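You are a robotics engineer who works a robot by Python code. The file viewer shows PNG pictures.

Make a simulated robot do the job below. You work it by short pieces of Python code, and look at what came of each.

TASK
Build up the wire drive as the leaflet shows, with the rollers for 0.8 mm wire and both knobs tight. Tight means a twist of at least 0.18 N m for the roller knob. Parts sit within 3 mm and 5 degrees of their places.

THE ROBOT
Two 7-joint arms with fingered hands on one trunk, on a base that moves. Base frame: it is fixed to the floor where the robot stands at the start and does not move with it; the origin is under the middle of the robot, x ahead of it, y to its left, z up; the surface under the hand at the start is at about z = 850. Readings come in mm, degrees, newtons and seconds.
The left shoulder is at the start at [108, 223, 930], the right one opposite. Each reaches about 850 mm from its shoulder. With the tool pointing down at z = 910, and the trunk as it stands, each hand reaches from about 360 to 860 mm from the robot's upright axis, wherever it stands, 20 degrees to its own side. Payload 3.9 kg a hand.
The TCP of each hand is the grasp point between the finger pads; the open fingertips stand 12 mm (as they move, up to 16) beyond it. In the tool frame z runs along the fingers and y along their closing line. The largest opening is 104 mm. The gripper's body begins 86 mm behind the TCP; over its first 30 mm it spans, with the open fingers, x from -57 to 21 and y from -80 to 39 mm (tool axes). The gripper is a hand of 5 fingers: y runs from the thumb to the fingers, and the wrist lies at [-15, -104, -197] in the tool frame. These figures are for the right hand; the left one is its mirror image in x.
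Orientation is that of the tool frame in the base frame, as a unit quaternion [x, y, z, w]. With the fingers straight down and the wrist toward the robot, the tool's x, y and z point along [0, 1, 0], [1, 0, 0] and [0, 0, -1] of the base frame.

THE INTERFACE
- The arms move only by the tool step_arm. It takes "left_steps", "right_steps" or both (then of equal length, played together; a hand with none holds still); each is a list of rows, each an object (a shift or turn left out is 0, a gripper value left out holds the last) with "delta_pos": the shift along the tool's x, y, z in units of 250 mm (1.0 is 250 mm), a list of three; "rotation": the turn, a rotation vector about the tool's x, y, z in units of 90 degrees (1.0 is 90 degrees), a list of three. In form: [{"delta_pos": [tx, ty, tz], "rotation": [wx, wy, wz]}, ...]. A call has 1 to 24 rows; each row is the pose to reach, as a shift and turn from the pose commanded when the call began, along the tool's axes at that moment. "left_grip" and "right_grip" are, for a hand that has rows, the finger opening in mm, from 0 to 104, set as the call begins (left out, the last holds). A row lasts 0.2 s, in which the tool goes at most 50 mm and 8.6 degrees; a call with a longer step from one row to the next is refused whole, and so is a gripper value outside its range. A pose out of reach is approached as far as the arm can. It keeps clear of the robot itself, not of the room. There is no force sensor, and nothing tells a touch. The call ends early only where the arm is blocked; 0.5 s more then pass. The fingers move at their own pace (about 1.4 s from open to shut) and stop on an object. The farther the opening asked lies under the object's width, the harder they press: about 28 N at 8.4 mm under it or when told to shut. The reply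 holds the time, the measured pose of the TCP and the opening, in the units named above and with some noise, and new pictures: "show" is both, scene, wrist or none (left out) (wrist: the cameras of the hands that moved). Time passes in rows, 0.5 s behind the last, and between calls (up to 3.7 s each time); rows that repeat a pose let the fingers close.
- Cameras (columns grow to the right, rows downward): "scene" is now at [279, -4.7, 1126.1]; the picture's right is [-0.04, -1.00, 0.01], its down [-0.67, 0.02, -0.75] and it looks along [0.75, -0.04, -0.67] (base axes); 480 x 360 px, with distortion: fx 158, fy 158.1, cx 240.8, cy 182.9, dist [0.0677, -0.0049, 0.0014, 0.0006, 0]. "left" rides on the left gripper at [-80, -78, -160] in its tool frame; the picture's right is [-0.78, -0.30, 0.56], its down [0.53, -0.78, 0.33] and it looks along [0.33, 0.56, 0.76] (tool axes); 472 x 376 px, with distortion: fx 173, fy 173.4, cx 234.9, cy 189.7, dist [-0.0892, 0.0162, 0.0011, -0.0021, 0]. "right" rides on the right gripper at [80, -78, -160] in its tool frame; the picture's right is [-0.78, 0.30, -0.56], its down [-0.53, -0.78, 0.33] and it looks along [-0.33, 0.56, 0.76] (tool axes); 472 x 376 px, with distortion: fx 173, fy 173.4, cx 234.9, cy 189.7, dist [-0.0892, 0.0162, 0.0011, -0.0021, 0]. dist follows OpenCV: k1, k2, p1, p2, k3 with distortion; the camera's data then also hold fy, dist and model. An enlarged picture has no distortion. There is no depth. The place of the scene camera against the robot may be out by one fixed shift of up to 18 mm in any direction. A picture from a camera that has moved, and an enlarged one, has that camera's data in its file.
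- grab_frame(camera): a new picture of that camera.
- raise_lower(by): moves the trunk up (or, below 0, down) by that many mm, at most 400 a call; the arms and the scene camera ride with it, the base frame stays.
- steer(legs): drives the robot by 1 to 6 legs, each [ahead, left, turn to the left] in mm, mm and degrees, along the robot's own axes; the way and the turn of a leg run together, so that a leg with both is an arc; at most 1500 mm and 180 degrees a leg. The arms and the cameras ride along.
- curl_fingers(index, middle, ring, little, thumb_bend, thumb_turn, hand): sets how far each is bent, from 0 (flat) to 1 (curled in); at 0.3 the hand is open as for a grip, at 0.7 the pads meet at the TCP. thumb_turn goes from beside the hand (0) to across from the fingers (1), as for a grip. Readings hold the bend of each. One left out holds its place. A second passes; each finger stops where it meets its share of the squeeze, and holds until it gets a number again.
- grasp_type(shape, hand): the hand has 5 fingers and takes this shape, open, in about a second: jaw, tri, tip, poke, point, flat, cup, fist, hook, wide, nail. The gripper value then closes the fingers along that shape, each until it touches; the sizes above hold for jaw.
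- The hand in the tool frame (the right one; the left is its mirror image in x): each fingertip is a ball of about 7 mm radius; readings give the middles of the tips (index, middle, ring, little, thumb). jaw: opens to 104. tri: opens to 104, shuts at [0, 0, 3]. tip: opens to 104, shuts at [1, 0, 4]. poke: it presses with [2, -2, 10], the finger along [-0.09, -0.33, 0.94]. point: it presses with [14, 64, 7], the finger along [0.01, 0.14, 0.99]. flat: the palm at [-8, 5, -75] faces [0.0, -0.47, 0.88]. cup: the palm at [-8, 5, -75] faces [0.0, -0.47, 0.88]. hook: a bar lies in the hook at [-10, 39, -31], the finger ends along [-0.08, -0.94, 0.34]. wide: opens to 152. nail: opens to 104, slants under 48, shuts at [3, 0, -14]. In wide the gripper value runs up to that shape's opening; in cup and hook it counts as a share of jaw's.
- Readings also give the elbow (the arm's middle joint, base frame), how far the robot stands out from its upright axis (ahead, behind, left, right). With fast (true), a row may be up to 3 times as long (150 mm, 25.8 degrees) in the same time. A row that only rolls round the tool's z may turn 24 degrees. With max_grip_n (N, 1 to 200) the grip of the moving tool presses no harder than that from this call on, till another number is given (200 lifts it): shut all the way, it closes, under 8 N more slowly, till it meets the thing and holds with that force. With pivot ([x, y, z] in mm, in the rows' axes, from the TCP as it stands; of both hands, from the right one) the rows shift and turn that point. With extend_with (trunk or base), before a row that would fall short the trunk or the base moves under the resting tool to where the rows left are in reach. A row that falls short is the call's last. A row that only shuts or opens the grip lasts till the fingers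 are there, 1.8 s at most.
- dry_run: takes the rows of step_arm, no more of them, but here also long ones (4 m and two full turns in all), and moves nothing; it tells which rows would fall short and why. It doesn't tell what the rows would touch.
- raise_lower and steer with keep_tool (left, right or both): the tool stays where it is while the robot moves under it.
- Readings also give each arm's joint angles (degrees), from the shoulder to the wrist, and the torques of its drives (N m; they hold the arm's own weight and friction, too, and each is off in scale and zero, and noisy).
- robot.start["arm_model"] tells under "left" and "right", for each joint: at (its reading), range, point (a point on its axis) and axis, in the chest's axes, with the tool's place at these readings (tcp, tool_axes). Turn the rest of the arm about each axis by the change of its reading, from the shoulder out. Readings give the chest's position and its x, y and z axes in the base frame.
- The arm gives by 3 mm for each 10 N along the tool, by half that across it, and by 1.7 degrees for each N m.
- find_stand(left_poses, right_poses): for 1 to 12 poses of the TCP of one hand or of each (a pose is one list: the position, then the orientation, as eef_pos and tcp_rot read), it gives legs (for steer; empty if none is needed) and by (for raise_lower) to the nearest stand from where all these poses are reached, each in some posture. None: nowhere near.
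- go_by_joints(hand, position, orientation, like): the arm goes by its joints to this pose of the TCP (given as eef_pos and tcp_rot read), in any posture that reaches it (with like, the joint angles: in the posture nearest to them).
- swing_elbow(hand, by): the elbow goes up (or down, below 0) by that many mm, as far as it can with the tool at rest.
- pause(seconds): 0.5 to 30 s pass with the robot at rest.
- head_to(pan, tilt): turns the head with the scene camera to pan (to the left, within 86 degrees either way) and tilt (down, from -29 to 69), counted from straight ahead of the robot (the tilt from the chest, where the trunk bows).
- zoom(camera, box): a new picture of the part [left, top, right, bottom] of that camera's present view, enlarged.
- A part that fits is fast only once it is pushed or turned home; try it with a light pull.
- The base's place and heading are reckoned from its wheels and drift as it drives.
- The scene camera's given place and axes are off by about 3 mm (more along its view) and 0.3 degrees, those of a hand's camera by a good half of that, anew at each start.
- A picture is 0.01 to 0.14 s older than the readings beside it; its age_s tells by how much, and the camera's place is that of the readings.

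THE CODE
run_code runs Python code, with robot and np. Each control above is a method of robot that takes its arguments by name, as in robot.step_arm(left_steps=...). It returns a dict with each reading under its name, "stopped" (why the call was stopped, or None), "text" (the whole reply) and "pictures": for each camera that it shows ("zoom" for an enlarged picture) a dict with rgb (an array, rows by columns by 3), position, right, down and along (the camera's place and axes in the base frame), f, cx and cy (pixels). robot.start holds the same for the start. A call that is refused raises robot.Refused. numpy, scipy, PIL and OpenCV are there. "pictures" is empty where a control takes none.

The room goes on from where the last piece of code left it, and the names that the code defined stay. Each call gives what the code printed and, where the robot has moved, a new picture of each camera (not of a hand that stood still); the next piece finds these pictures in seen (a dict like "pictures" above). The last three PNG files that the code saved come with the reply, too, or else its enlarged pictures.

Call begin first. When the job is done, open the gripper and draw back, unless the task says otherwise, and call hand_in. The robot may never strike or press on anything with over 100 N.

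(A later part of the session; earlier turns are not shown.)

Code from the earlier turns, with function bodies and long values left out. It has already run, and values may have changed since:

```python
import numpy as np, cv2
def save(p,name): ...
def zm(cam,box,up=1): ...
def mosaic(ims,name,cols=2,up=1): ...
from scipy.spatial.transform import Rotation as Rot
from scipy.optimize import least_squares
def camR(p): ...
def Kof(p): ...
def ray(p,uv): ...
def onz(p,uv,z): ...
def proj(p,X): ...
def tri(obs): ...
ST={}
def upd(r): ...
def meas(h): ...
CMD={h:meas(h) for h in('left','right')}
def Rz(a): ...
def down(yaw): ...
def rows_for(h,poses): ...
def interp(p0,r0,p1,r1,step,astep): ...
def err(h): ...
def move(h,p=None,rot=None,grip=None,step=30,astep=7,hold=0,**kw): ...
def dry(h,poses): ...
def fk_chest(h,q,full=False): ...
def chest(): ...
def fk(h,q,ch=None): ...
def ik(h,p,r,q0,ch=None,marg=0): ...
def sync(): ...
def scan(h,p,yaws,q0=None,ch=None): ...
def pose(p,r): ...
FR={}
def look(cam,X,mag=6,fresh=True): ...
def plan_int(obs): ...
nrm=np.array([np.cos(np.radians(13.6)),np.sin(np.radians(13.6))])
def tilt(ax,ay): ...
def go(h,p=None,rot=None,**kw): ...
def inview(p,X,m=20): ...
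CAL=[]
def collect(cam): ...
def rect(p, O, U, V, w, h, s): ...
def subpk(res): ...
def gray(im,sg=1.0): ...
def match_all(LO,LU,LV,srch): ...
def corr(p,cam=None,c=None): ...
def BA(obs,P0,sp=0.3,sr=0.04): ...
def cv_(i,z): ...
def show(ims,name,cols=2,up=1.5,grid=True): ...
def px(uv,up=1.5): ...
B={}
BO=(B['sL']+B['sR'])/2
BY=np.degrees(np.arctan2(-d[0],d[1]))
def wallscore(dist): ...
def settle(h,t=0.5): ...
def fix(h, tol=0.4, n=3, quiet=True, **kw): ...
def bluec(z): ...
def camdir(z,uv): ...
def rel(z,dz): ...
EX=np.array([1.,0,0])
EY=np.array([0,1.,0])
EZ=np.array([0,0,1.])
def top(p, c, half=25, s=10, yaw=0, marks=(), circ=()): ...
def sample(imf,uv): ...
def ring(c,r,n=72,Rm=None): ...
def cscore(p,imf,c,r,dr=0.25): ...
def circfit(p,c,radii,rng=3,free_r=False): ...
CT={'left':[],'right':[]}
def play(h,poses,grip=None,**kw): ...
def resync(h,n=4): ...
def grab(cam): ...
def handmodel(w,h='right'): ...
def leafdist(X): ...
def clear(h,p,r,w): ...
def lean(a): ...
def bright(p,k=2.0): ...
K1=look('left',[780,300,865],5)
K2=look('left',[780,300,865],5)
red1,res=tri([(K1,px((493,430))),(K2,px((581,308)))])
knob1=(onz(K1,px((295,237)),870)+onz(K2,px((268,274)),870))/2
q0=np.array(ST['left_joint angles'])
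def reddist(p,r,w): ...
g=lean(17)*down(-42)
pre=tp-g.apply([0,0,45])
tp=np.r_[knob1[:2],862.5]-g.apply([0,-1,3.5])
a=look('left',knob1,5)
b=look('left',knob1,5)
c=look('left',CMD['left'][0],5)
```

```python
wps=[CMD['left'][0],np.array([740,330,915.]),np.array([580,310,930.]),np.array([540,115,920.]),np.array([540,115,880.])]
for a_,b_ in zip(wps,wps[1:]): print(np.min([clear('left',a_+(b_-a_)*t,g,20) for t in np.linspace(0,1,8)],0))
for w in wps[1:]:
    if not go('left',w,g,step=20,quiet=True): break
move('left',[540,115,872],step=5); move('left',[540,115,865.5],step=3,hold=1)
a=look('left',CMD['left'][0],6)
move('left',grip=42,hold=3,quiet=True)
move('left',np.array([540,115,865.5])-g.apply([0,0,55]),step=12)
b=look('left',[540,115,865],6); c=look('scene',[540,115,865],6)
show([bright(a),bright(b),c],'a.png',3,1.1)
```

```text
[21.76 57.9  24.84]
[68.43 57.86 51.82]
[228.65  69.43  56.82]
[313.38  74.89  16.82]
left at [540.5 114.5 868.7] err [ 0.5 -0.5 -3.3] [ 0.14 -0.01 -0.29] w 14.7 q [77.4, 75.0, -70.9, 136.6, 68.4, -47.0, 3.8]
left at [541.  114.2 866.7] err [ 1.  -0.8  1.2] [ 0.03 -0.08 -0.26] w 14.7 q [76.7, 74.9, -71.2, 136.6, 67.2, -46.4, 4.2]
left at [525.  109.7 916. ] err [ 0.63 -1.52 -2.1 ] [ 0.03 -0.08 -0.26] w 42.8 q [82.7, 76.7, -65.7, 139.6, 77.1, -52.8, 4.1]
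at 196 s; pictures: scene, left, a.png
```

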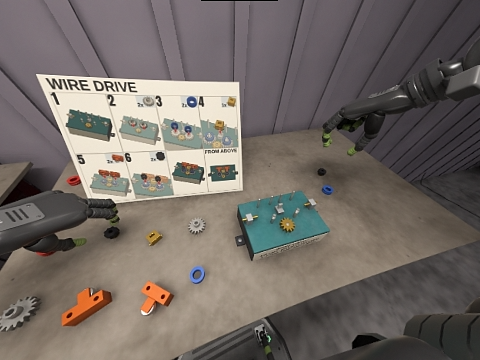

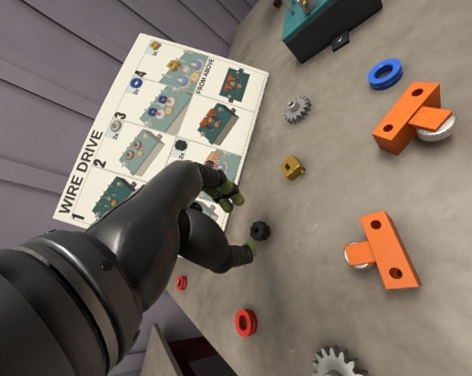

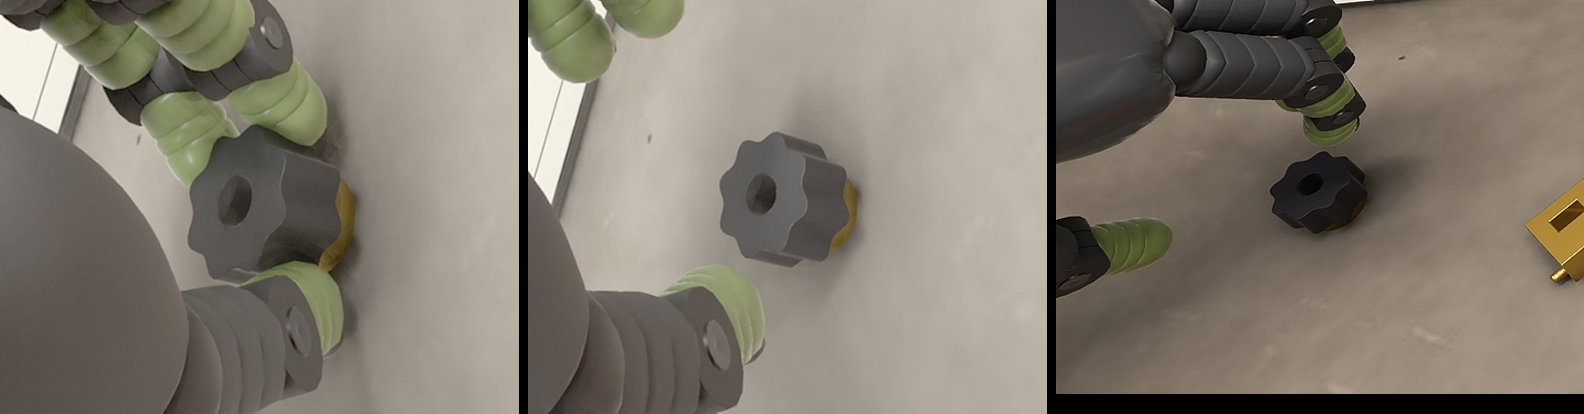

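```python
knob1=np.array([541,115,870.])
go('left',[540,150,1050],down(-20),quiet=True)
go('right',[620,-400,1050],down(35),quiet=True)
r=upd(robot.steer(legs=[[-105,35,0]])); sync(); ERRS={'left':[],'right':[]}
print(ST['robot x, y, heading'],ST['chest position'],CMD['left'][0],CMD['right'][0],ST['right_joint angles'])
upd(robot.head_to(pan=-15,tilt=40))
scan('right',[532,-295,945],list(range(-105,151,15)),q0=ST['right_joint angles'])
```

```text
[79.9, -168.8, 15.8] [94.7, -165.3, 1071.6] [ 430.7  155.5 1046.4] [ 507.7 -393.  1048.8] [104.7, 90.2, -54.3, 128.1, 102.6, -87.8, 22.7]
-105 [ 150.   21. -145.  108.  129.  -93.  170.] 2.7 [ 419. -418. 1298.]
-90 [ 140.   33. -127.  114.  113. -105.  170.] 0.0 [ 448. -467. 1246.]
-75 [ 131.   39. -113.  119.  101. -113.  162.] 0.0 [ 464. -494. 1200.]
-60 [ 129.   43. -109.  125.   92. -113.  151.] 0.0 [ 462. -512. 1187.]
-45 [ 124.   48. -102.  131.   84. -113.  137.] 0.0 [ 459. -534. 1164.]
-30 [ 116.   54.  -91.  135.   75. -113.  120.] 0.0 [ 454. -558. 1127.]
-15 [ 100.   58.  -72.  138.   68. -113.  101.] 0.0 [ 447. -577. 1075.]
0 [  97.   64.  -68.  140.   67. -102.   84.] 0.0 [ 423. -604. 1067.]
15 [ 95.  71. -67. 139.  70. -90.  67.] 0.0 [ 396. -627. 1065.]
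30 [ 93.  75. -66. 137.  76. -79.  48.] 0.0 [ 374. -643. 1064.]
45 [ 92.  78. -65. 133.  85. -71.  28.] 0.0 [ 361. -652. 1063.]
60 [ 90.  78. -64. 128.  96. -68.   7.] 0.0 [ 359. -653. 1061.]
75 [ 89.  77. -63. 123. 106. -70. -13.] 0.0 [ 367. -648. 1058.]
90 [ 87.  74. -62. 117. 114. -75. -30.] 0.0 [ 382. -638. 1053.]
105 [ 87.  69. -62. 111. 119. -82. -45.] 0.0 [ 401. -623. 1048.]
120 [ 87.  64. -61. 106. 123. -91. -58.] 0.0 [ 421. -604. 1043.]
135 [ 89.  60. -64. 101. 126. -99. -70.] 0.0 [ 440. -585. 1045.]
150 [  93.   56.  -69.   97.  128. -105.  -82.] 0.0 [ 456. -566. 1054.]
at 201 s; pictures: scene, right, left
```

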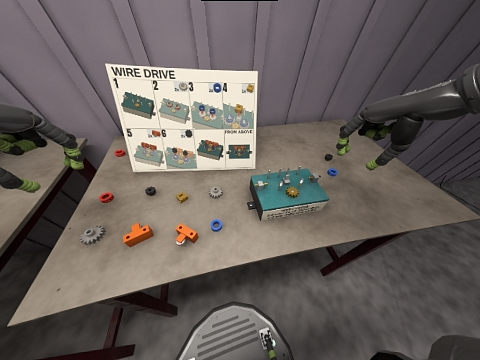

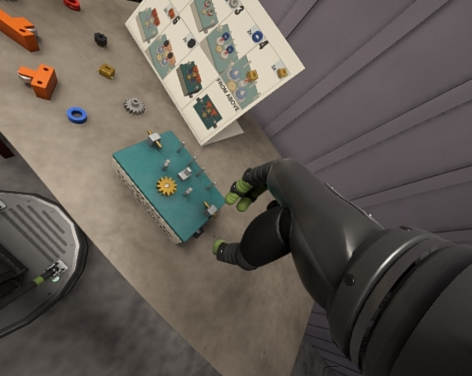

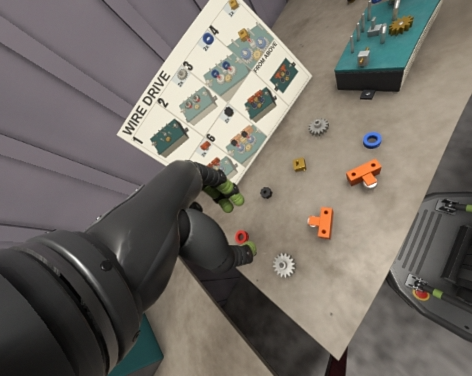

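```python
BM=dict(sL=(0,30,0),sR=(0,-30,0),pin=(-18.03,0,-22.4),post=(26,0,-3.5),p1=(49,47,1.9),p2=(49,13,1.9),p3=(49,-13,1.9),p4=(49,-47,1.9))
def bp(k): return BO+Rz(BY).apply(BM[k] if isinstance(k,str) else k)
W=[]
for p,yaw in (([600,-330,1000],20),([585,-290,990],60),([560,-260,990],100),([545,-300,990],15)):
    if go('right',p,down(yaw),quiet=True): W.append(look('right',bp((15,0,-10)),3.2))
show([top(w,bp((20,0,0)),62,6,BY,marks=[bp(k) for k in('sL','sR','p1','p2','p3','p4')]) for w in W],'a.png',2,1)
resync('right',4)
```

```text
at 210 s; pictures: scene, right, a.png
```

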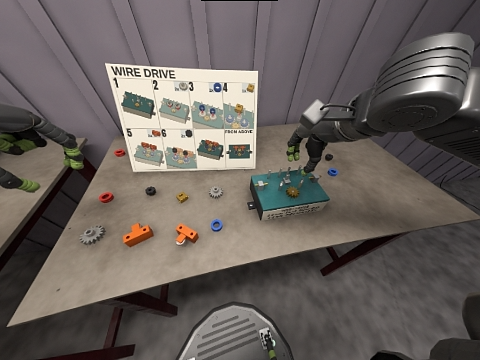

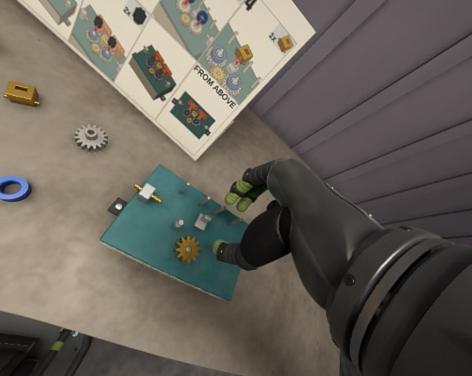

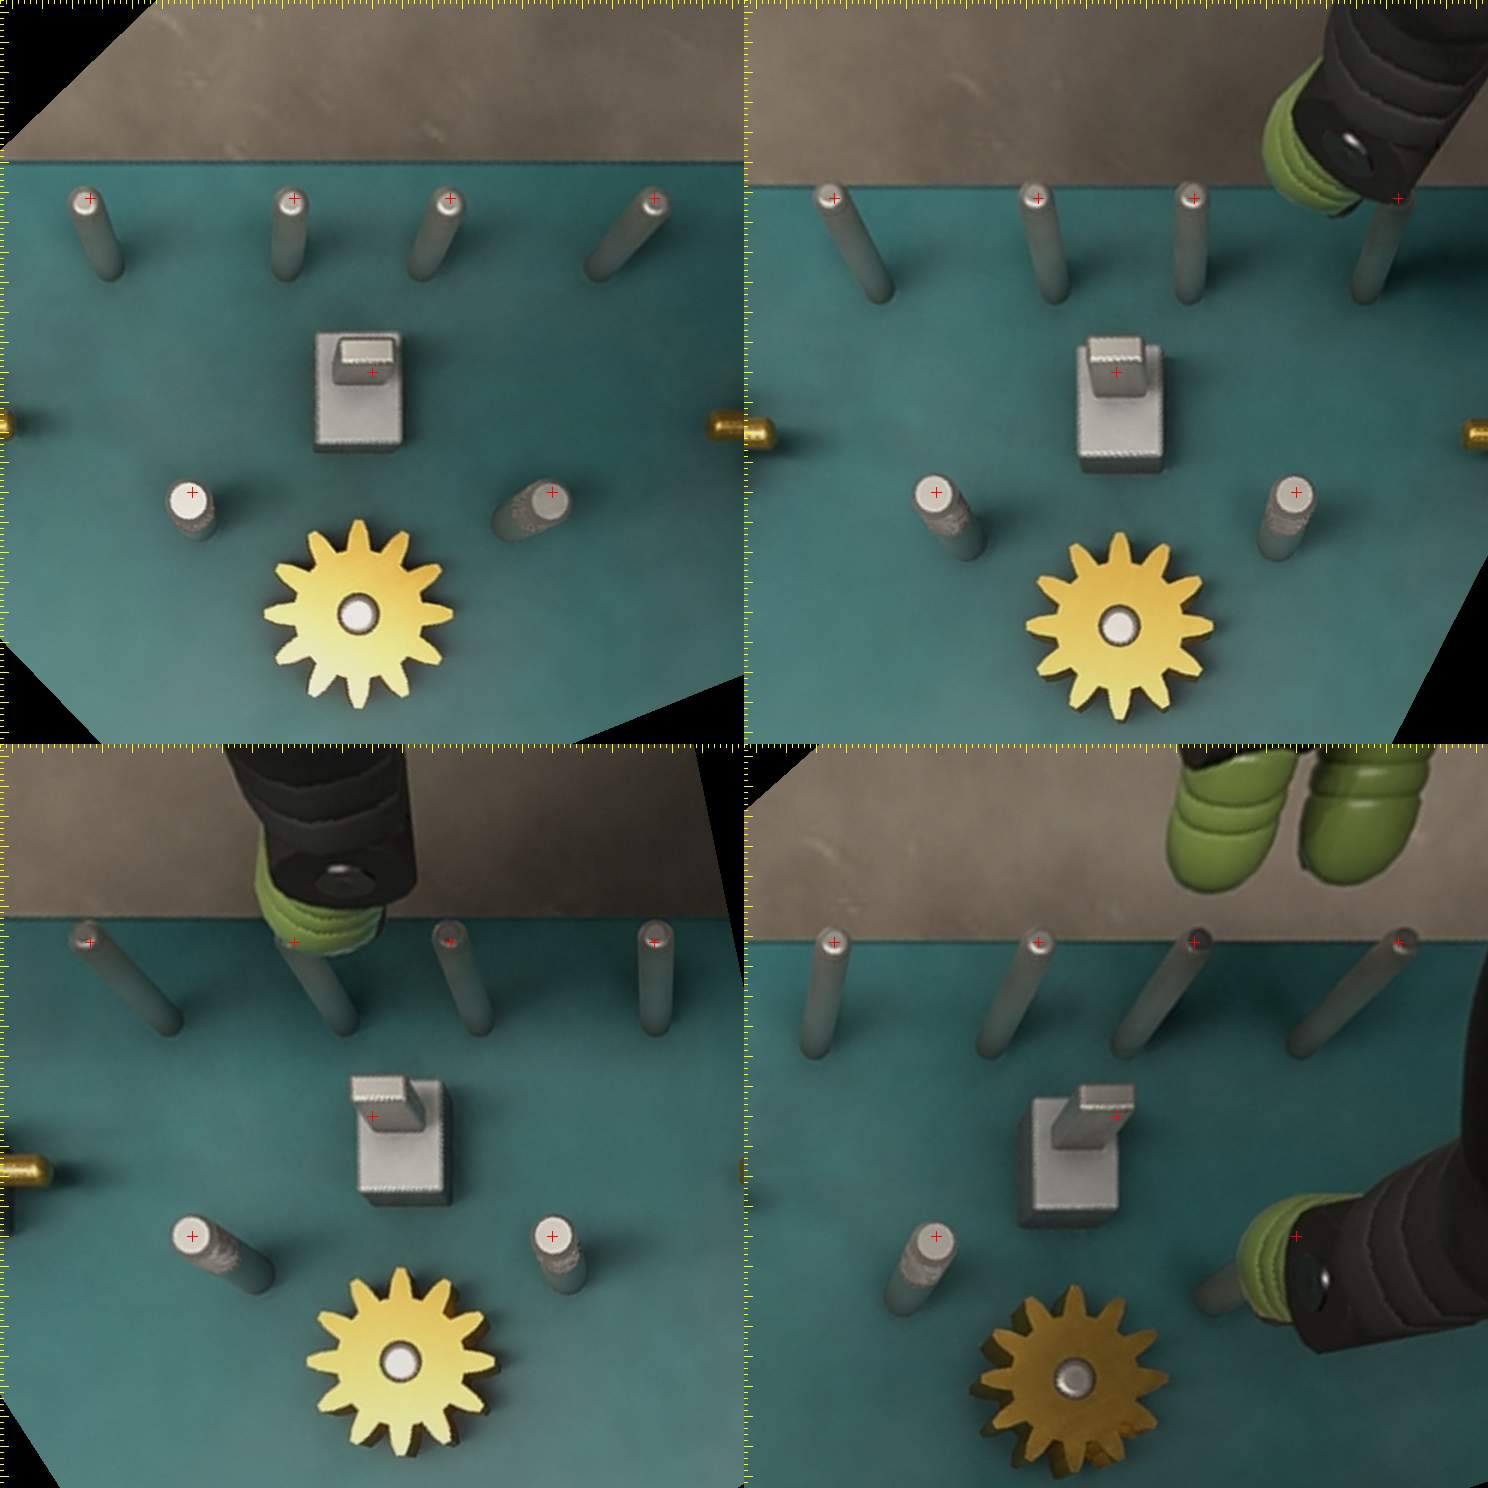

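```python
BO=BO+Rz(BY).apply([-0.4,0.1,0])
gB=np.array([548,-76,868.])
go('right',[560,-200,990],down(30),quiet=True)
go('right',[530,-100,930],down(10),quiet=True); G1=look('right',gB,6)
go('right',[545,-105,930],down(85),quiet=True); G2=look('right',gB,6)
G3=look('scene',gB,6)
show([G1,G2,G3],'a.png',2,1.5)
```

```text
at 216 s; pictures: scene, right, a.png
```

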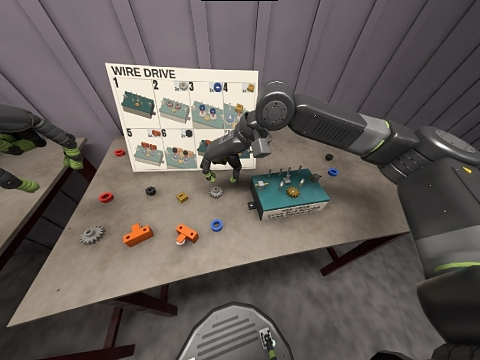

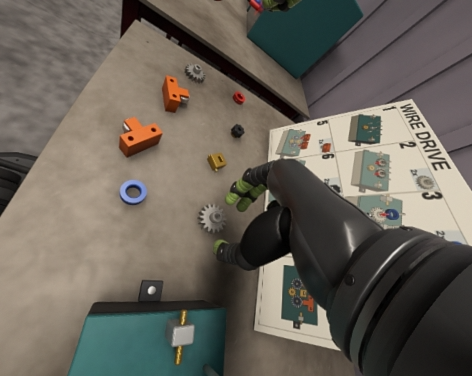

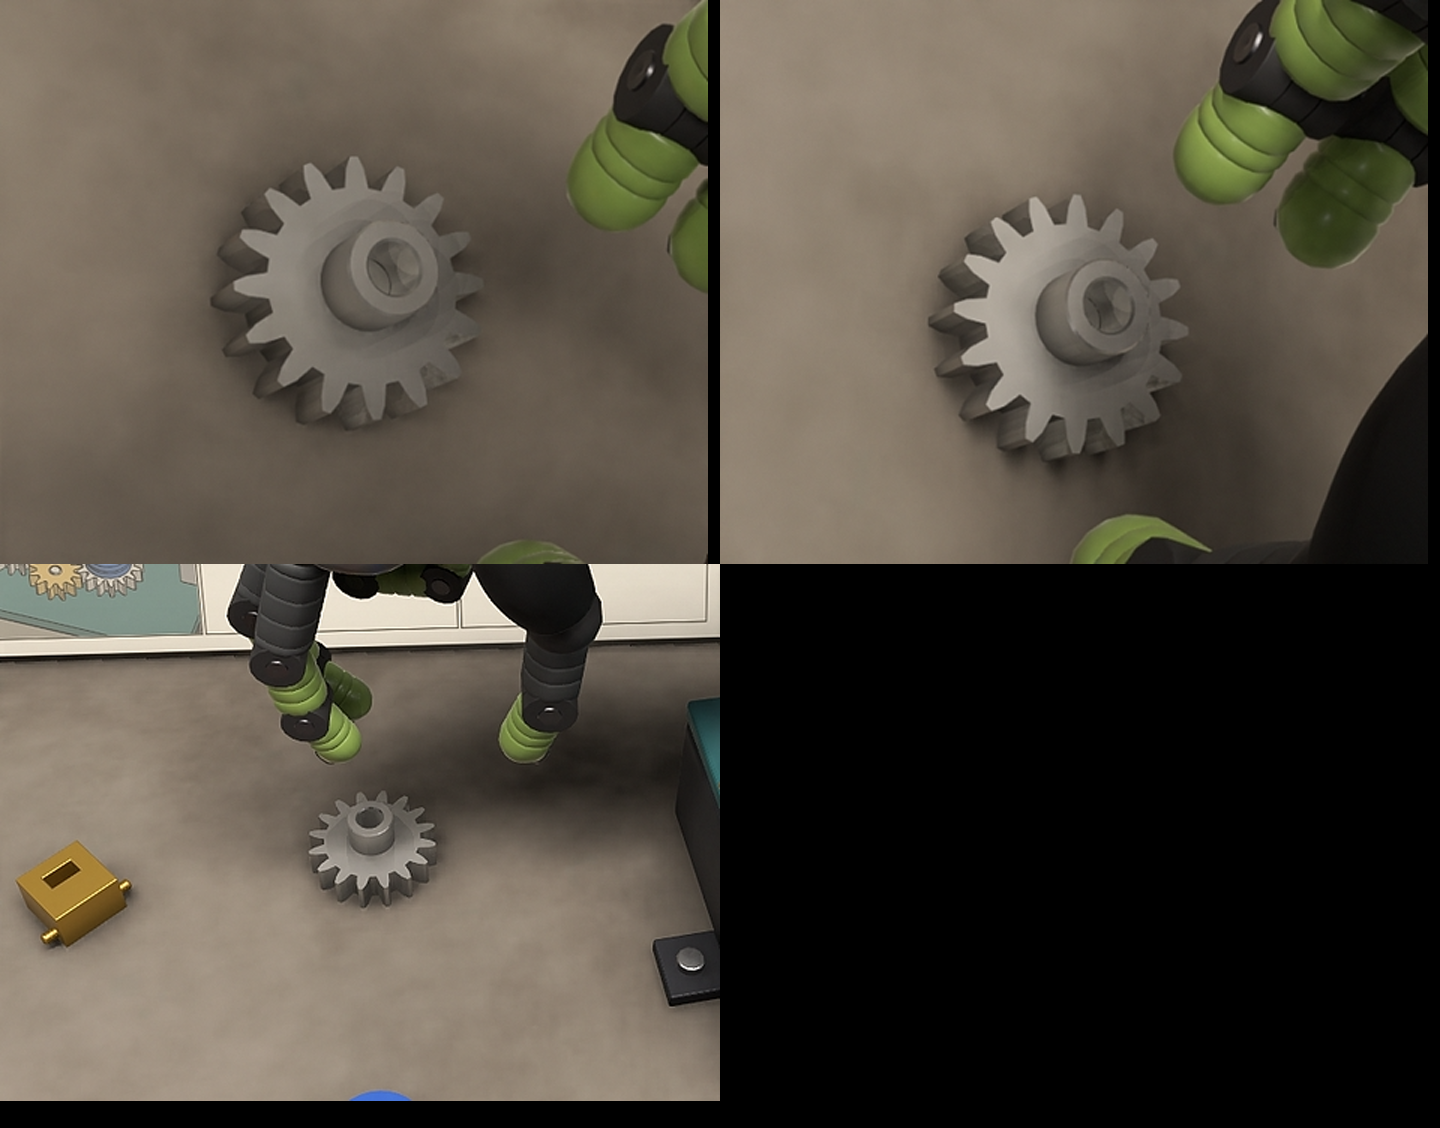

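```python
hubB,res=tri([(G1,px((394,259))),(G2,px((388,306))),(G3,px((369,254)))]);print(hubB,res)
dsk,res=tri([(G1,px((364,286))),(G2,px((355,322))),(G3,px((373,277)))]);print(dsk,res)
for G in(G1,G2): print(circfit(G,hubB,[8,4.8],2,True))
show([top(G1,hubB,28),top(G2,hubB,28),top(G1,np.r_[hubB[:2],dsk[2]],28),top(G2,np.r_[hubB[:2],dsk[2]],28)],'a.png',2,1)
```

```text
[554.3  -78.68 868.85] [0.2  0.36 0.5 ]
[553.36 -79.39 857.53] [0.63 0.97 0.49]
(array([553.16, -79.31, 868.85]), array([7.72, 4.97]))
(array([554.58, -78.2 , 868.85]), array([7.87, 4.98]))
at 216 s; pictures: a.png
```

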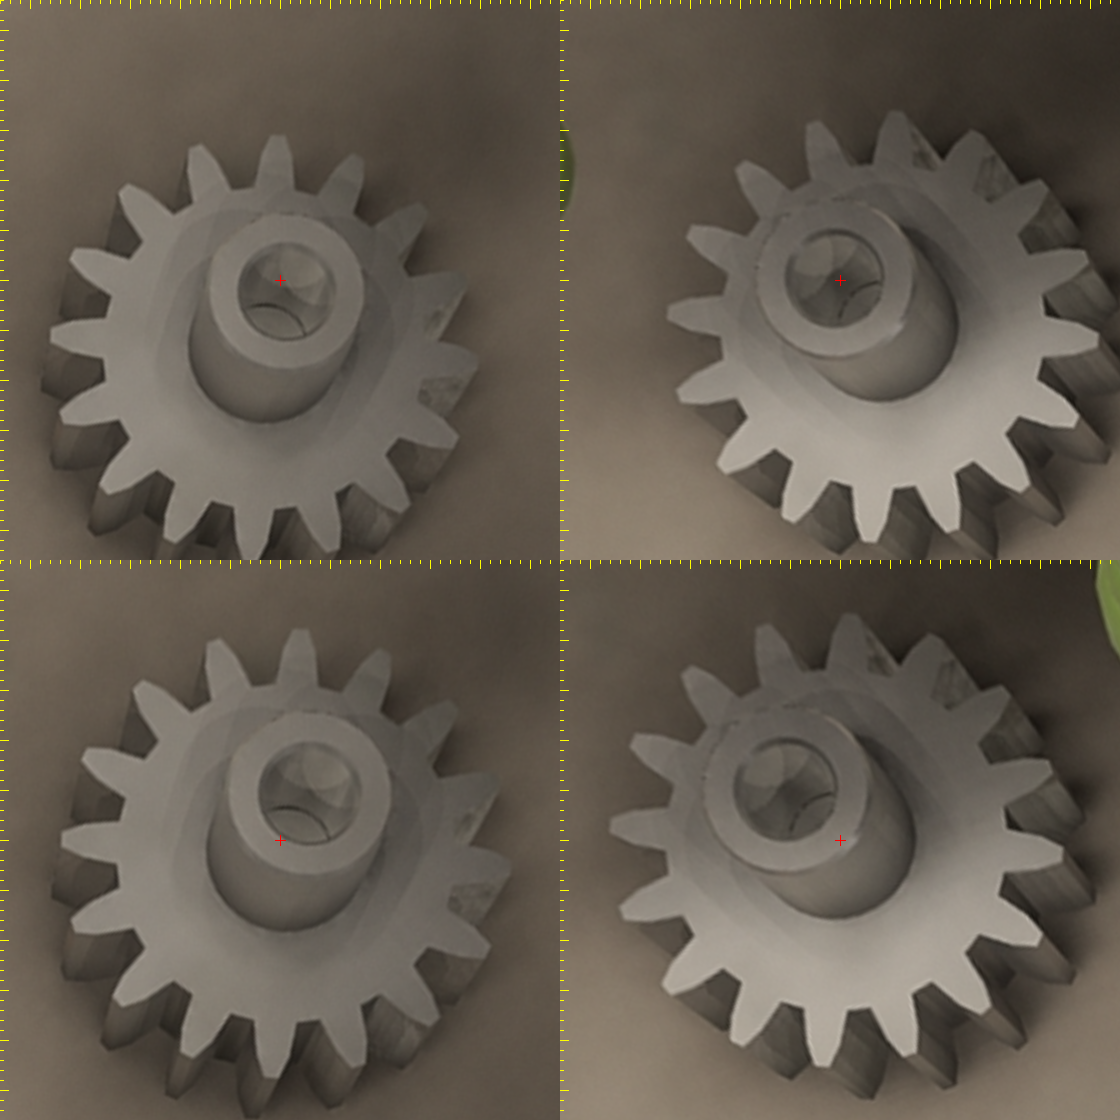

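```python
def poly(pts,z,ds=0.7):
    pts=np.array(pts,float);P=[];T=[]
    for a_,b_ in zip(pts,np.roll(pts,-1,0)):
        l=np.linalg.norm(b_-a_);n=max(1,int(l/ds))
        for t in (np.arange(n)+.5)/n: P.append(np.r_[a_+(b_-a_)*t,z]);T.append(np.r_[(b_-a_)/l,0])
    return np.c_[P,T]
def circ(c,r,ds=0.7):
    a_=np.linspace(0,2*np.pi,max(12,int(2*np.pi*r/ds)),endpoint=False)
    return np.c_[c[0]+r*np.cos(a_),c[1]+r*np.sin(a_),c[2]+0*a_,-np.sin(a_),np.cos(a_),0*a_]
def line(a_,b_,ds=0.7):
    a_=np.array(a_,float);b_=np.array(b_,float);l=np.linalg.norm(b_-a_);n=max(1,int(l/ds));t=(np.arange(n)+.5)/n
    return np.c_[a_+(b_-a_)*t[:,None],np.tile((b_-a_)/l,(n,1))]
def gearout(n,c=(0,0),ph=0):
    rp=n*1.25;pts=[]
    for k in range(n):
        a_=np.radians(ph+360*k/n);M=np.array([[np.cos(a_),-np.sin(a_)],[np.sin(a_),np.cos(a_)]])
        for r,w in((rp-3.2,-1.95),(rp,-1.55),(rp+2.5,-0.62),(rp+2.5,0.62),(rp,1.55),(rp-3.2,1.95)): pts.append(M@[r,w]+c)
    return pts
GEAR=np.vstack([poly(gearout(16),10),circ((0,0,22),7.9,.35),circ((0,0,22),5.0,.35)])
def occl(p):
    im=cv2.GaussianBlur(p['rgb'].astype(np.float32),(0,0),1.2);R_,G_,B_=im[...,0],im[...,1],im[...,2]
    m=(G_>R_*1.08)&(G_>B_*1.45)
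    return cv2.dilate(m.astype(np.uint8),np.ones((7,7)))>0
def edgefit(pics,M,p0,r0,sig=(3,3,0.01,0.01,0.01,3),ranges=(2.0,1.2,0.8,0.5,0.4),minc=5,pivot=None,masks=None,verbose=True):
    if isinstance(pics,dict): pics=[pics]
    sig=np.array(sig,float);x=np.zeros(6);p0=np.array(p0,float);pv=np.zeros(3) if pivot is None else np.array(pivot,float)
    def pose(x):
        r=Rot.from_rotvec(np.radians(x[3:]))*r0; return p0+r0.apply(pv)+x[:3]-r.apply(pv),r
    ims=[cv2.GaussianBlur(p['rgb'].astype(np.float32),(0,0),0.7) for p in pics]; oc=[occl(p) for p in pics]
    for rg in ranges:
        P_,R_=pose(x);X=R_.apply(M[:,:3])+P_;T=R_.apply(M[:,3:6]);ob=[]
        for j,(p,im) in enumerate(zip(pics,ims)):
            uv=proj(p,X);t=proj(p,X+0.1*T)-uv;t/=np.linalg.norm(t,axis=1)[:,None];n=np.c_[-t[:,1],t[:,0]]
            sc=p['f']/np.mean((X-p['position'])@p['along']);k=max(rg*sc,2);s_=np.arange(-k-1,k+1.01,0.5)
            pr=sample(im,(uv[:,None]+n[:,None]*s_[None,:,None]).reshape(-1,2)).reshape(len(uv),len(s_),3)
            g=np.linalg.norm(pr[:,2:]-pr[:,:-2],axis=2);ss=s_[1:-1]
            i=np.argmax(g*np.exp(-0.5*(ss/(k*0.9))**2),1);ok=(i>0)&(i<len(ss)-1);i=np.clip(i,1,len(ss)-2);ar=np.arange(len(uv))
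            g0,g1,g2=g[ar,i-1],g[ar,i],g[ar,i+1];den=g0-2*g1+g2;off=ss[i]+0.5*np.clip((g0-g2)/(2*np.where(den<-1e-6,den,-1e9)),-1,1)
            H,W=im.shape[:2];ui=np.clip(uv.round().astype(int),0,[W-1,H-1])
            ok&=(g1>minc)&(uv[:,0]>3)&(uv[:,0]<W-4)&(uv[:,1]>3)&(uv[:,1]<H-4)&~oc[j][ui[:,1],ui[:,0]]
            if masks is not None and masks[j] is not None: ok&=masks[j](X,uv)
            ob.append((p,ok,(uv+n*off[:,None])[ok],n[ok],sc))
        def f(x):
            P_,R_=pose(x);X=R_.apply(M[:,:3])+P_;e=[]
            for p,ok,q,n,sc in ob:
                if ok.any(): e.append(((proj(p,X[ok]).reshape(-1,2)-q)*n).sum(1)/sc)
            e=np.concatenate(e);c=max(rg*0.3,0.12)
            return np.r_[np.sign(e)*np.sqrt(np.log1p((e/c)**2))*c/0.5,x/sig],e
        x=least_squares(lambda x:f(x)[0],x,x_scale=np.minimum(sig,1),method='lm').x
    e=f(x)[1]
    if verbose: print('  fit n',len(e),'of',len(M)*len(pics),'inl',int((abs(e)<0.2).sum()),'med',round(float(np.median(abs(e))),2),'dx',x)
    return pose(x)
def overlay(p,items,up=1.5,k=1.0):
    im=cv2.resize(bright(p,k),None,fx=up,fy=up,interpolation=cv2.INTER_CUBIC)
    for j,(M,P_,R_) in enumerate(items):
        for u,v in (proj(p,R_.apply(M[:,:3])+P_)+.5)*up-.5:
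            if 0<=u<im.shape[1]-1 and 0<=v<im.shape[0]-1: im[int(round(v)),int(round(u))]=[(255,0,0),(255,255,0),(0,255,255)][j%3]
    return im
BASE=np.vstack([poly(gearout(12,(-18.03,0)),-24.2)]+[circ(BM[k],3.0,.4) for k in('sL','sR')]+[circ(BM[k],1.9,.4) for k in('p1','p2','p3','p4')])
for G in(G1,G2): Pg,Rg=edgefit(G,GEAR,[554,-78.7,850],Rz(-3.6),sig=(3,3,3,3,3,3),pivot=(0,0,15)); print(Pg,Rg.as_euler('xyz',degrees=True))
ims=[overlay(G2,[(GEAR,Pg,Rg)])]
for w in W: Pb,Rb=edgefit(w,BASE,BO,Rz(BY),sig=(3,3,3,.01,.01,1))
ims.append(overlay(w,[(BASE,Pb,Rb)])); mosaic(ims,'a.png')
PIN=poly(gearout(12),0)
for w in W: print(edgefit(w,PIN,bp((-18.03,0,-24.2)),Rz(BY),sig=(3,3,3,.01,.01,3))[0])
```

```text
fit n 298 of 518 inl 144 med 0.21 dx [-1.5   0.51  1.78 -0.28  6.47 -1.71]
[550.81 -78.24 851.88] [-0.78  6.42 -5.36]
  fit n 498 of 518 inl 383 med 0.12 dx [-0.56 -0.58 -0.26  0.77 -0.04  0.15]
[553.45 -79.08 849.74] [ 0.77  0.01 -3.45]
  fit n 426 of 426 inl 346 med 0.12 dx [-1.2   0.18  0.22 -0.    0.    0.  ]
  fit n 410 of 426 inl 309 med 0.13 dx [ 0.11  0.38 -0.42  0.    0.   -0.04]
  fit n 396 of 426 inl 255 med 0.15 dx [ 0.47 -0.05  0.73  0.   -0.   -0.03]
  fit n 347 of 426 inl 206 med 0.17 dx [-0.26 -0.29  0.05 -0.   -0.    0.37]
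  fit n 216 of 216 inl 180 med 0.12 dx [-1.21  0.27  1.81 -0.   -0.   -0.02]
[ 513.01 -299.    920.87]
  fit n 213 of 216 inl 182 med 0.12 dx [-0.08  0.31  1.39  0.   -0.   -0.08]
[ 514.14 -298.96  920.45]
  fit n 216 of 216 inl 164 med 0.13 dx [ 0.41 -0.23  2.18  0.   -0.    0.  ]
[ 514.64 -299.51  921.24]
  fit n 188 of 216 inl 158 med 0.1 dx [-0.53 -0.13  1.36 -0.   -0.   -0.  ]
[ 513.69 -299.41  920.42]
at 216 s; pictures: a.png
```

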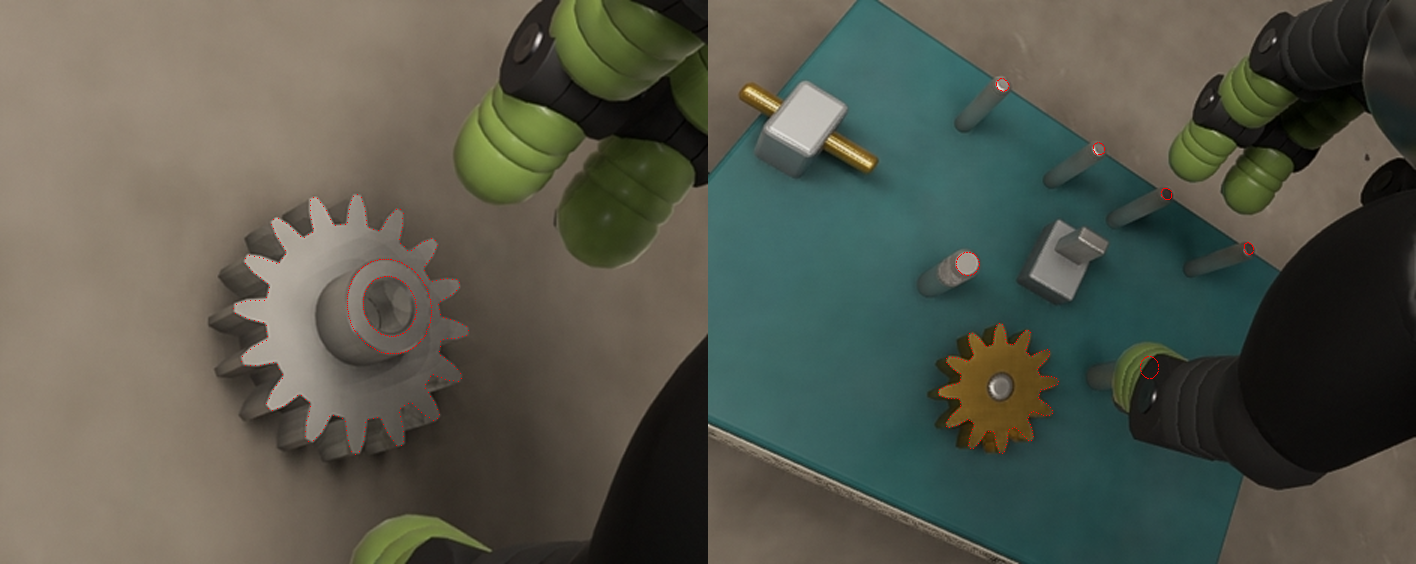

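```python
pics=[cv_(i,CAL[i]['base'][1]) for i in (0,1,2,3,6,20)]
Pp,Rp=edgefit(pics,PIN,B['pin']-[0,0,1],Rz(BY),sig=(3,3,3,.01,.01,3)); print(Pp,Rp.as_euler('xyz',degrees=True),Pp[2]-B['sL'][2])
def meantooth(p,c,yaw,n,r0,r1):
    acc=[]
    for k in range(n):
        R_=Rz(yaw+360*k/n);ux=R_.apply(EX);uy=R_.apply(EY)
        im,m=rect(p,np.array(c)+ux*r1+uy*4,-uy,-ux,8,r1-r0,50);acc.append(im.astype(float))
    im=np.median(acc,0).astype(np.uint8).copy()
    for k in range(9): cv2.line(im,(k*50,0),(k*50,im.shape[0]),(255,0,0),1)
    for k in range(int(r1-r0)+1): cv2.line(im,(0,k*50),(400,k*50),(255,0,0),1)
    return im
P1,R1=edgefit(pics[1],PIN,Pp,Rp,sig=(3,3,.01,.01,.01,3))
Pg,Rg=edgefit(G2,GEAR,[554,-78.7,850],Rz(-3.6),sig=(3,3,.01,.01,.01,3))
mosaic([meantooth(pics[1],P1,R1.as_euler('xyz',degrees=True)[2],12,10,19),meantooth(G2,Pg+[0,0,10],Rg.as_euler('xyz',degrees=True)[2],16,15,24)],'a.png')
pl=[tri([(cv_(i,CAL[i]['base'][1]),px(uv)) for i,uv in o]) for o in ([(3,(362,226)),(6,(233,193)),(20,(275,288))],)];print(pl)
```

```text
fit n 1205 of 1296 inl 802 med 0.14 dx [ 0.07  0.15  0.71  0.    0.   -0.05]
[ 514.78 -299.23  920.6 ] [ 0.    0.   13.12] -22.606080295814877
  fit n 216 of 216 inl 184 med 0.12 dx [-0.04  0.03  0.    0.    0.    0.01]
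  fit n 496 of 518 inl 376 med 0.12 dx [-0.67 -0.67  0.    0.   -0.    0.03]
[(array([ 525.31, -266.67,  911.84]), array([0.29, 0.93, 1.03]))]
at 216 s; pictures: a.png
```

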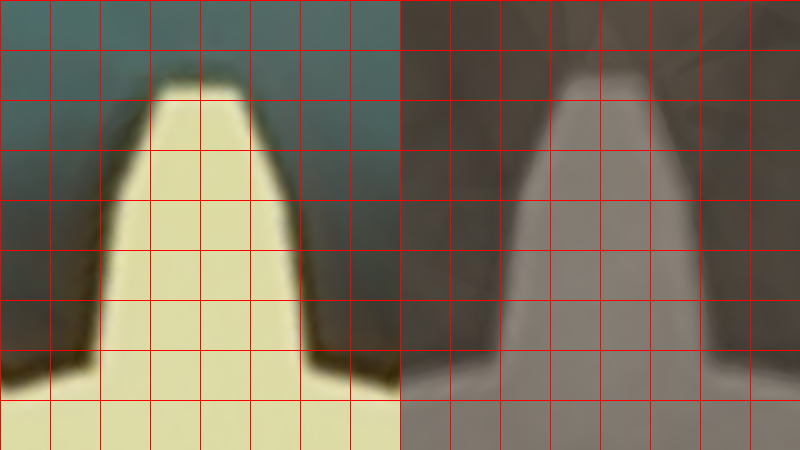

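```python
def gearout(n,c=(0,0),ph=0):
    rp=n*1.25;pts=[]
    for k in range(n):
        a_=np.radians(ph+360*k/n);M=np.array([[np.cos(a_),-np.sin(a_)],[np.sin(a_),np.cos(a_)]])
        for r,w in((rp-3.25,-2.13),(rp,-1.7),(rp+2.42,-0.8),(rp+2.42,0.8),(rp,1.7),(rp-3.25,2.13)): pts.append(M@[r,w]+c)
    return pts
GEAR=np.vstack([poly(gearout(16),10),circ((0,0,22),7.9,.35),circ((0,0,22),5.0,.35)]);PIN=poly(gearout(12),0)
BASE=np.vstack([poly(gearout(12,(-18.03,0)),-22.6)]+[circ(BM[k],3.0,.4) for k in('sL','sR')]+[circ(BM[k],1.9,.4) for k in('p1','p2','p3','p4')])
def eul(r): return r.as_euler('xyz',degrees=True)
def camtool(h):
    m=np.mean(CT[h],0); rs=Rot.from_rotvec(np.array(CT[h])[:,3:]).mean(); return m[:3],rs
print(len(CT['right']),camtool('right')[0],np.std(CT['right'],0))
def toolpose(p):
    # the TCP pose that goes with this hand-camera picture
    c,rc=camtool(p['cam']);R_=Rot.from_matrix(camR(p))*rc.inv();return p['position']-R_.apply(c),R_
def intool(p,P_,R_):
    tp_,tr_=toolpose(p);return tr_.inv().apply(P_-tp_),tr_.inv()*R_
g=down(85);gBp=np.array([553.7,-79.0,850])
tp=gBp+[0,0,21.5]-g.apply([-0.2,-1,0])
for z in(905,892): 
    move('right',np.r_[tp[:2],z],g,grip=32,step=12); a=look('right',gBp+[0,0,15],6)
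    Pg,Rg=edgefit(a,GEAR,gBp,Rz(-3.5),sig=(3,3,.01,.01,.01,3));print(Pg,eul(Rg),toolpose(a)[0])
resync('right',3)
mosaic([overlay(a,[(GEAR,Pg,Rg)])],'a.png',1)
```

```text
22 [  79.45  -78.21 -160.79] [0.78 0.89 0.8  0.   0.   0.  ]
right at [554.4 -78.8 906.4] err [ 0.81 -0.81  1.4 ] [ 0.1  -0.23  0.07] w 32.1 q [92.5, 38.6, -75.3, 106.8, 89.4, -64.7, -1.9]
  fit n 483 of 534 inl 339 med 0.11 dx [-1.93 -1.35 -0.   -0.    0.   -0.26]
[551.77 -80.35 850.  ] [-0.    0.   -3.76] [553.17 -79.   904.19]
right at [552.6 -77.3 891.3] err [-0.99  0.69 -0.7 ] [ 0.1  -0.23  0.07] w 32.1 q [91.0, 38.4, -75.9, 106.9, 87.9, -63.5, -1.9]
  fit n 479 of 534 inl 365 med 0.07 dx [-1.71 -0.88 -0.    0.    0.   -0.13]
[551.99 -79.88 850.  ] [ 0.    0.   -3.63] [552.46 -77.06 891.91]
at 218 s; pictures: scene, right, a.png
```

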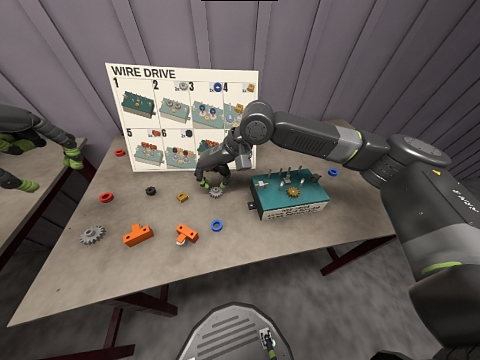

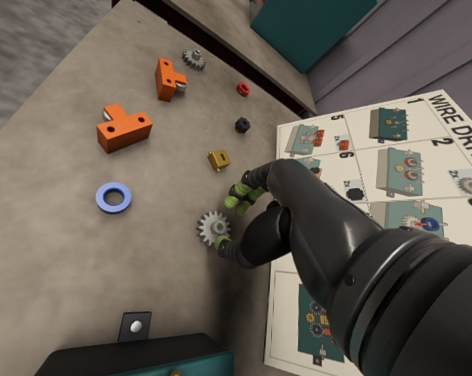

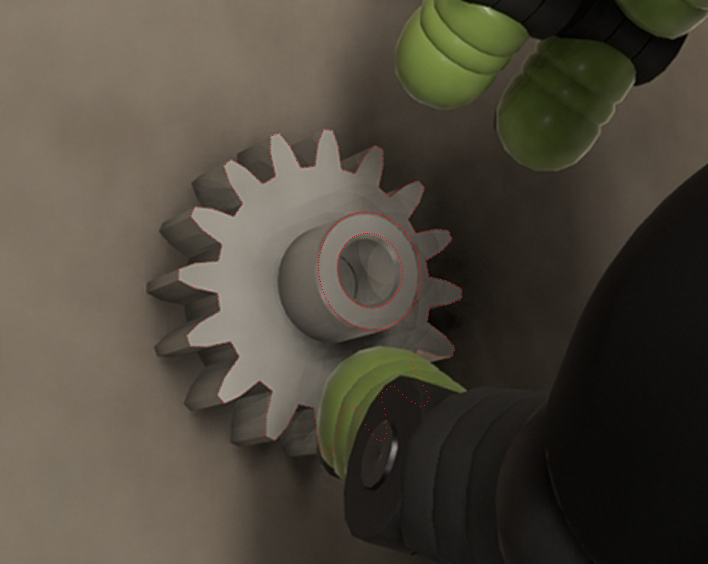

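```python
ZT=849.4
gBp=np.array([552.7,-79.4,ZT]);tp=gBp+[0,0,22]-g.apply([-0.2,-1,0])
move('right',tp+[0,0,8],g,step=8); move('right',tp,g,step=4,hold=1)
move('right',grip=0,max_grip_n=12,hold=2); print(ST['right_fingertips'])
a=look('right',gBp+[0,0,15],6)
Pg,Rg=edgefit(a,GEAR,gBp,Rz(-3.6),sig=(3,3,.01,.01,.01,3));HP_,HR_=intool(a,Pg,Rg);print(Pg,eul(Rg),'in tool',HP_)
move('right',tp+[0,0,30],g,step=6,hold=1); print(ST['right_fingertips'])
b=look('right',CMD['right'][0]-[0,0,6],6);T_,R_=toolpose(b)
P2,R2=edgefit(b,GEAR,T_+R_.apply(HP_),R_*HR_,sig=(2,2,1,3,3,3),pivot=(0,0,18));print(P2,eul(R2),'in tool',intool(b,P2,R2)[0])
c=look('scene',CMD['right'][0],6)
mosaic([overlay(a,[(GEAR,Pg,Rg)],1.1),overlay(b,[(GEAR,P2,R2)],1.1),overlay(c,[(GEAR,P2,R2)],1.1)],'a.png',3)
```

```text
right at [553.5 -77.8 878. ] err [ 0.91  0.59 -1.4 ] [ 0.01  0.23 -0.16] w 32.1 q [89.5, 38.8, -76.4, 106.9, 87.2, -62.6, -2.4]
right at [552.5 -77.6 872.4] err [-0.09  0.79  1.  ] [ 0.01  0.23 -0.16] w 32.2 q [88.8, 38.7, -76.7, 106.9, 86.4, -62.0, -2.5]
right at [553.7 -78.9 872.1] err [ 1.11 -0.51  0.7 ] [ 0.01  0.23 -0.16] w 21.8 q [88.8, 38.8, -76.7, 106.9, 86.5, -62.1, -2.5]
[[10.3, 16.5, 2.9], [-7.9, 19.7, 3.3], [-25.0, -6.7, -59.8], [-36.5, -7.8, -66.8], [-0.4, -21.1, 2.9]]
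  fit n 417 of 534 inl 333 med 0.09 dx [-0.56 -2.1  -0.    0.   -0.    0.19]
[552.14 -81.5  849.4 ] [ 0.   -0.   -3.41] in tool [-0.56 -2.96 23.52]
right at [551.  -80.1 901.1] err [-1.59 -1.71 -0.3 ] [ 0.01  0.23 -0.16] w 22.0 q [92.2, 38.7, -75.7, 106.8, 89.6, -64.2, -2.0]
[[10.3, 16.5, 2.9], [-8.8, 19.6, 3.7], [-25.5, -4.7, -64.9], [-36.9, -6.6, -70.9], [-0.4, -21.1, 2.9]]
  fit n 422 of 534 inl 359 med 0.08 dx [ 0.3   0.08 -0.33  0.6  -0.52 -0.41]
[553.07 -82.09 877.41] [ 0.73 -0.49 -3.81] in tool [-1.   -2.65 23.85]
at 223 s; pictures: scene, right, a.png
```

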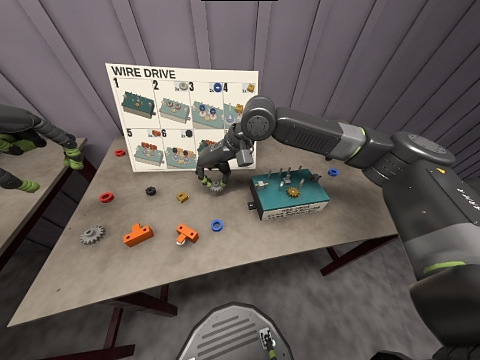

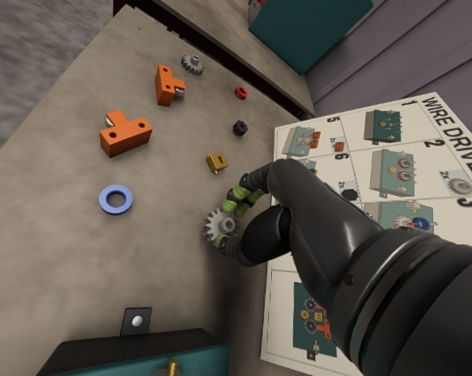

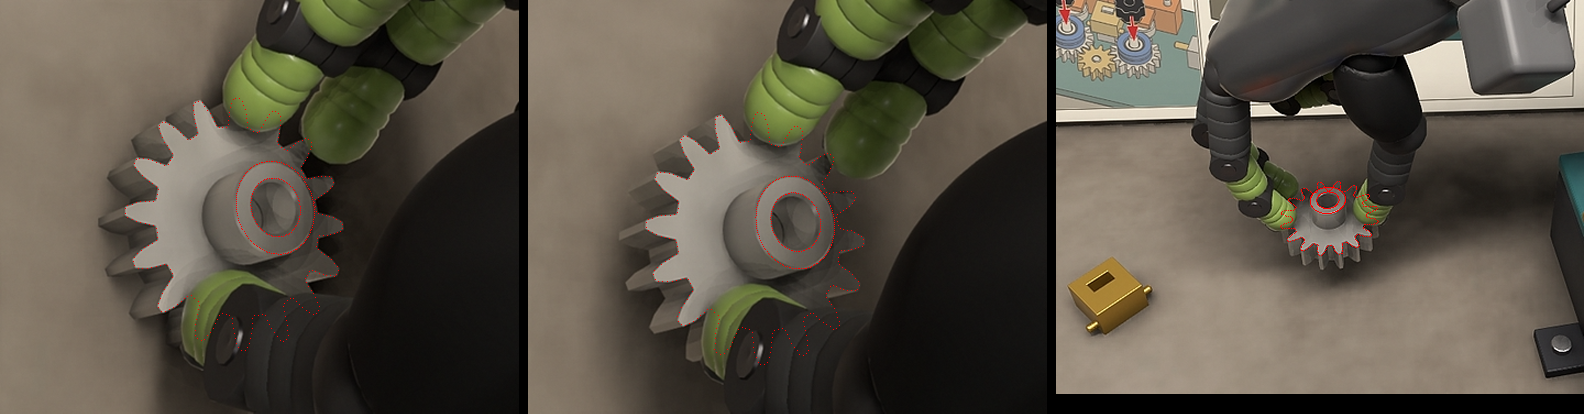

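```python
move('right',tp+[0,0,6],g,step=6,hold=1)
def campose(h,cpos,target,roll_ref):
    # tool pose that puts the camera at cpos, with the tool turned by roll_ref
    c,rc=camtool(h); return np.array(cpos)-roll_ref.apply(c),roll_ref
gl=Rz(-40)*tilt(0,-35)*down(0)
pl,_=campose('left',[400,110,960],None,gl); print(pl,clear('left',pl,gl,42))
go('left',pl+[0,0,60],gl,quiet=True); go('left',pl,gl)
a=look('left',CMD['right'][0],6); b=look('right',CMD['right'][0],6); c=look('scene',CMD['right'][0],6)
def tipmodel(p,h='right',P_=None,R_=None):
    if P_ is None: P_,R_=meas(h)
    M=[]
    for k in(0,1,4):
        X=P_+R_.apply(ST[h+'_fingertips'][k]);v=X-p['position'];v/=np.linalg.norm(v);u=np.cross(v,EZ);u/=np.linalg.norm(u);w=np.cross(u,v)
        for t in np.linspace(0,6.28,60): M.append(X+7*(np.cos(t)*u+np.sin(t)*w))
    return (np.array(M),np.zeros(3),Rz(0))
mosaic([overlay(a,[tipmodel(a)],1.5),overlay(b,[tipmodel(b)],1.5)],'a.png',2)
```

```text
right at [552.2 -78.7 877.5] err [-0.39 -0.31  0.1 ] [ 0.01  0.34 -0.16] w 22.0 q [89.6, 38.7, -76.8, 106.9, 87.2, -62.2, -2.5]
[571.21  72.43 872.02] (np.float64(296.3144629751496), np.float64(46.18364976510854), np.float64(-3.992756680581465))
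left at [571.6  73.6 874.2] err [0.39 1.17 2.18] [0.06 0.23 0.2 ] w 41.3 q [64.2, 56.0, -62.9, 109.4, 90.0, -23.4, -18.9]
at 227 s; pictures: scene, right, left, a.png
```

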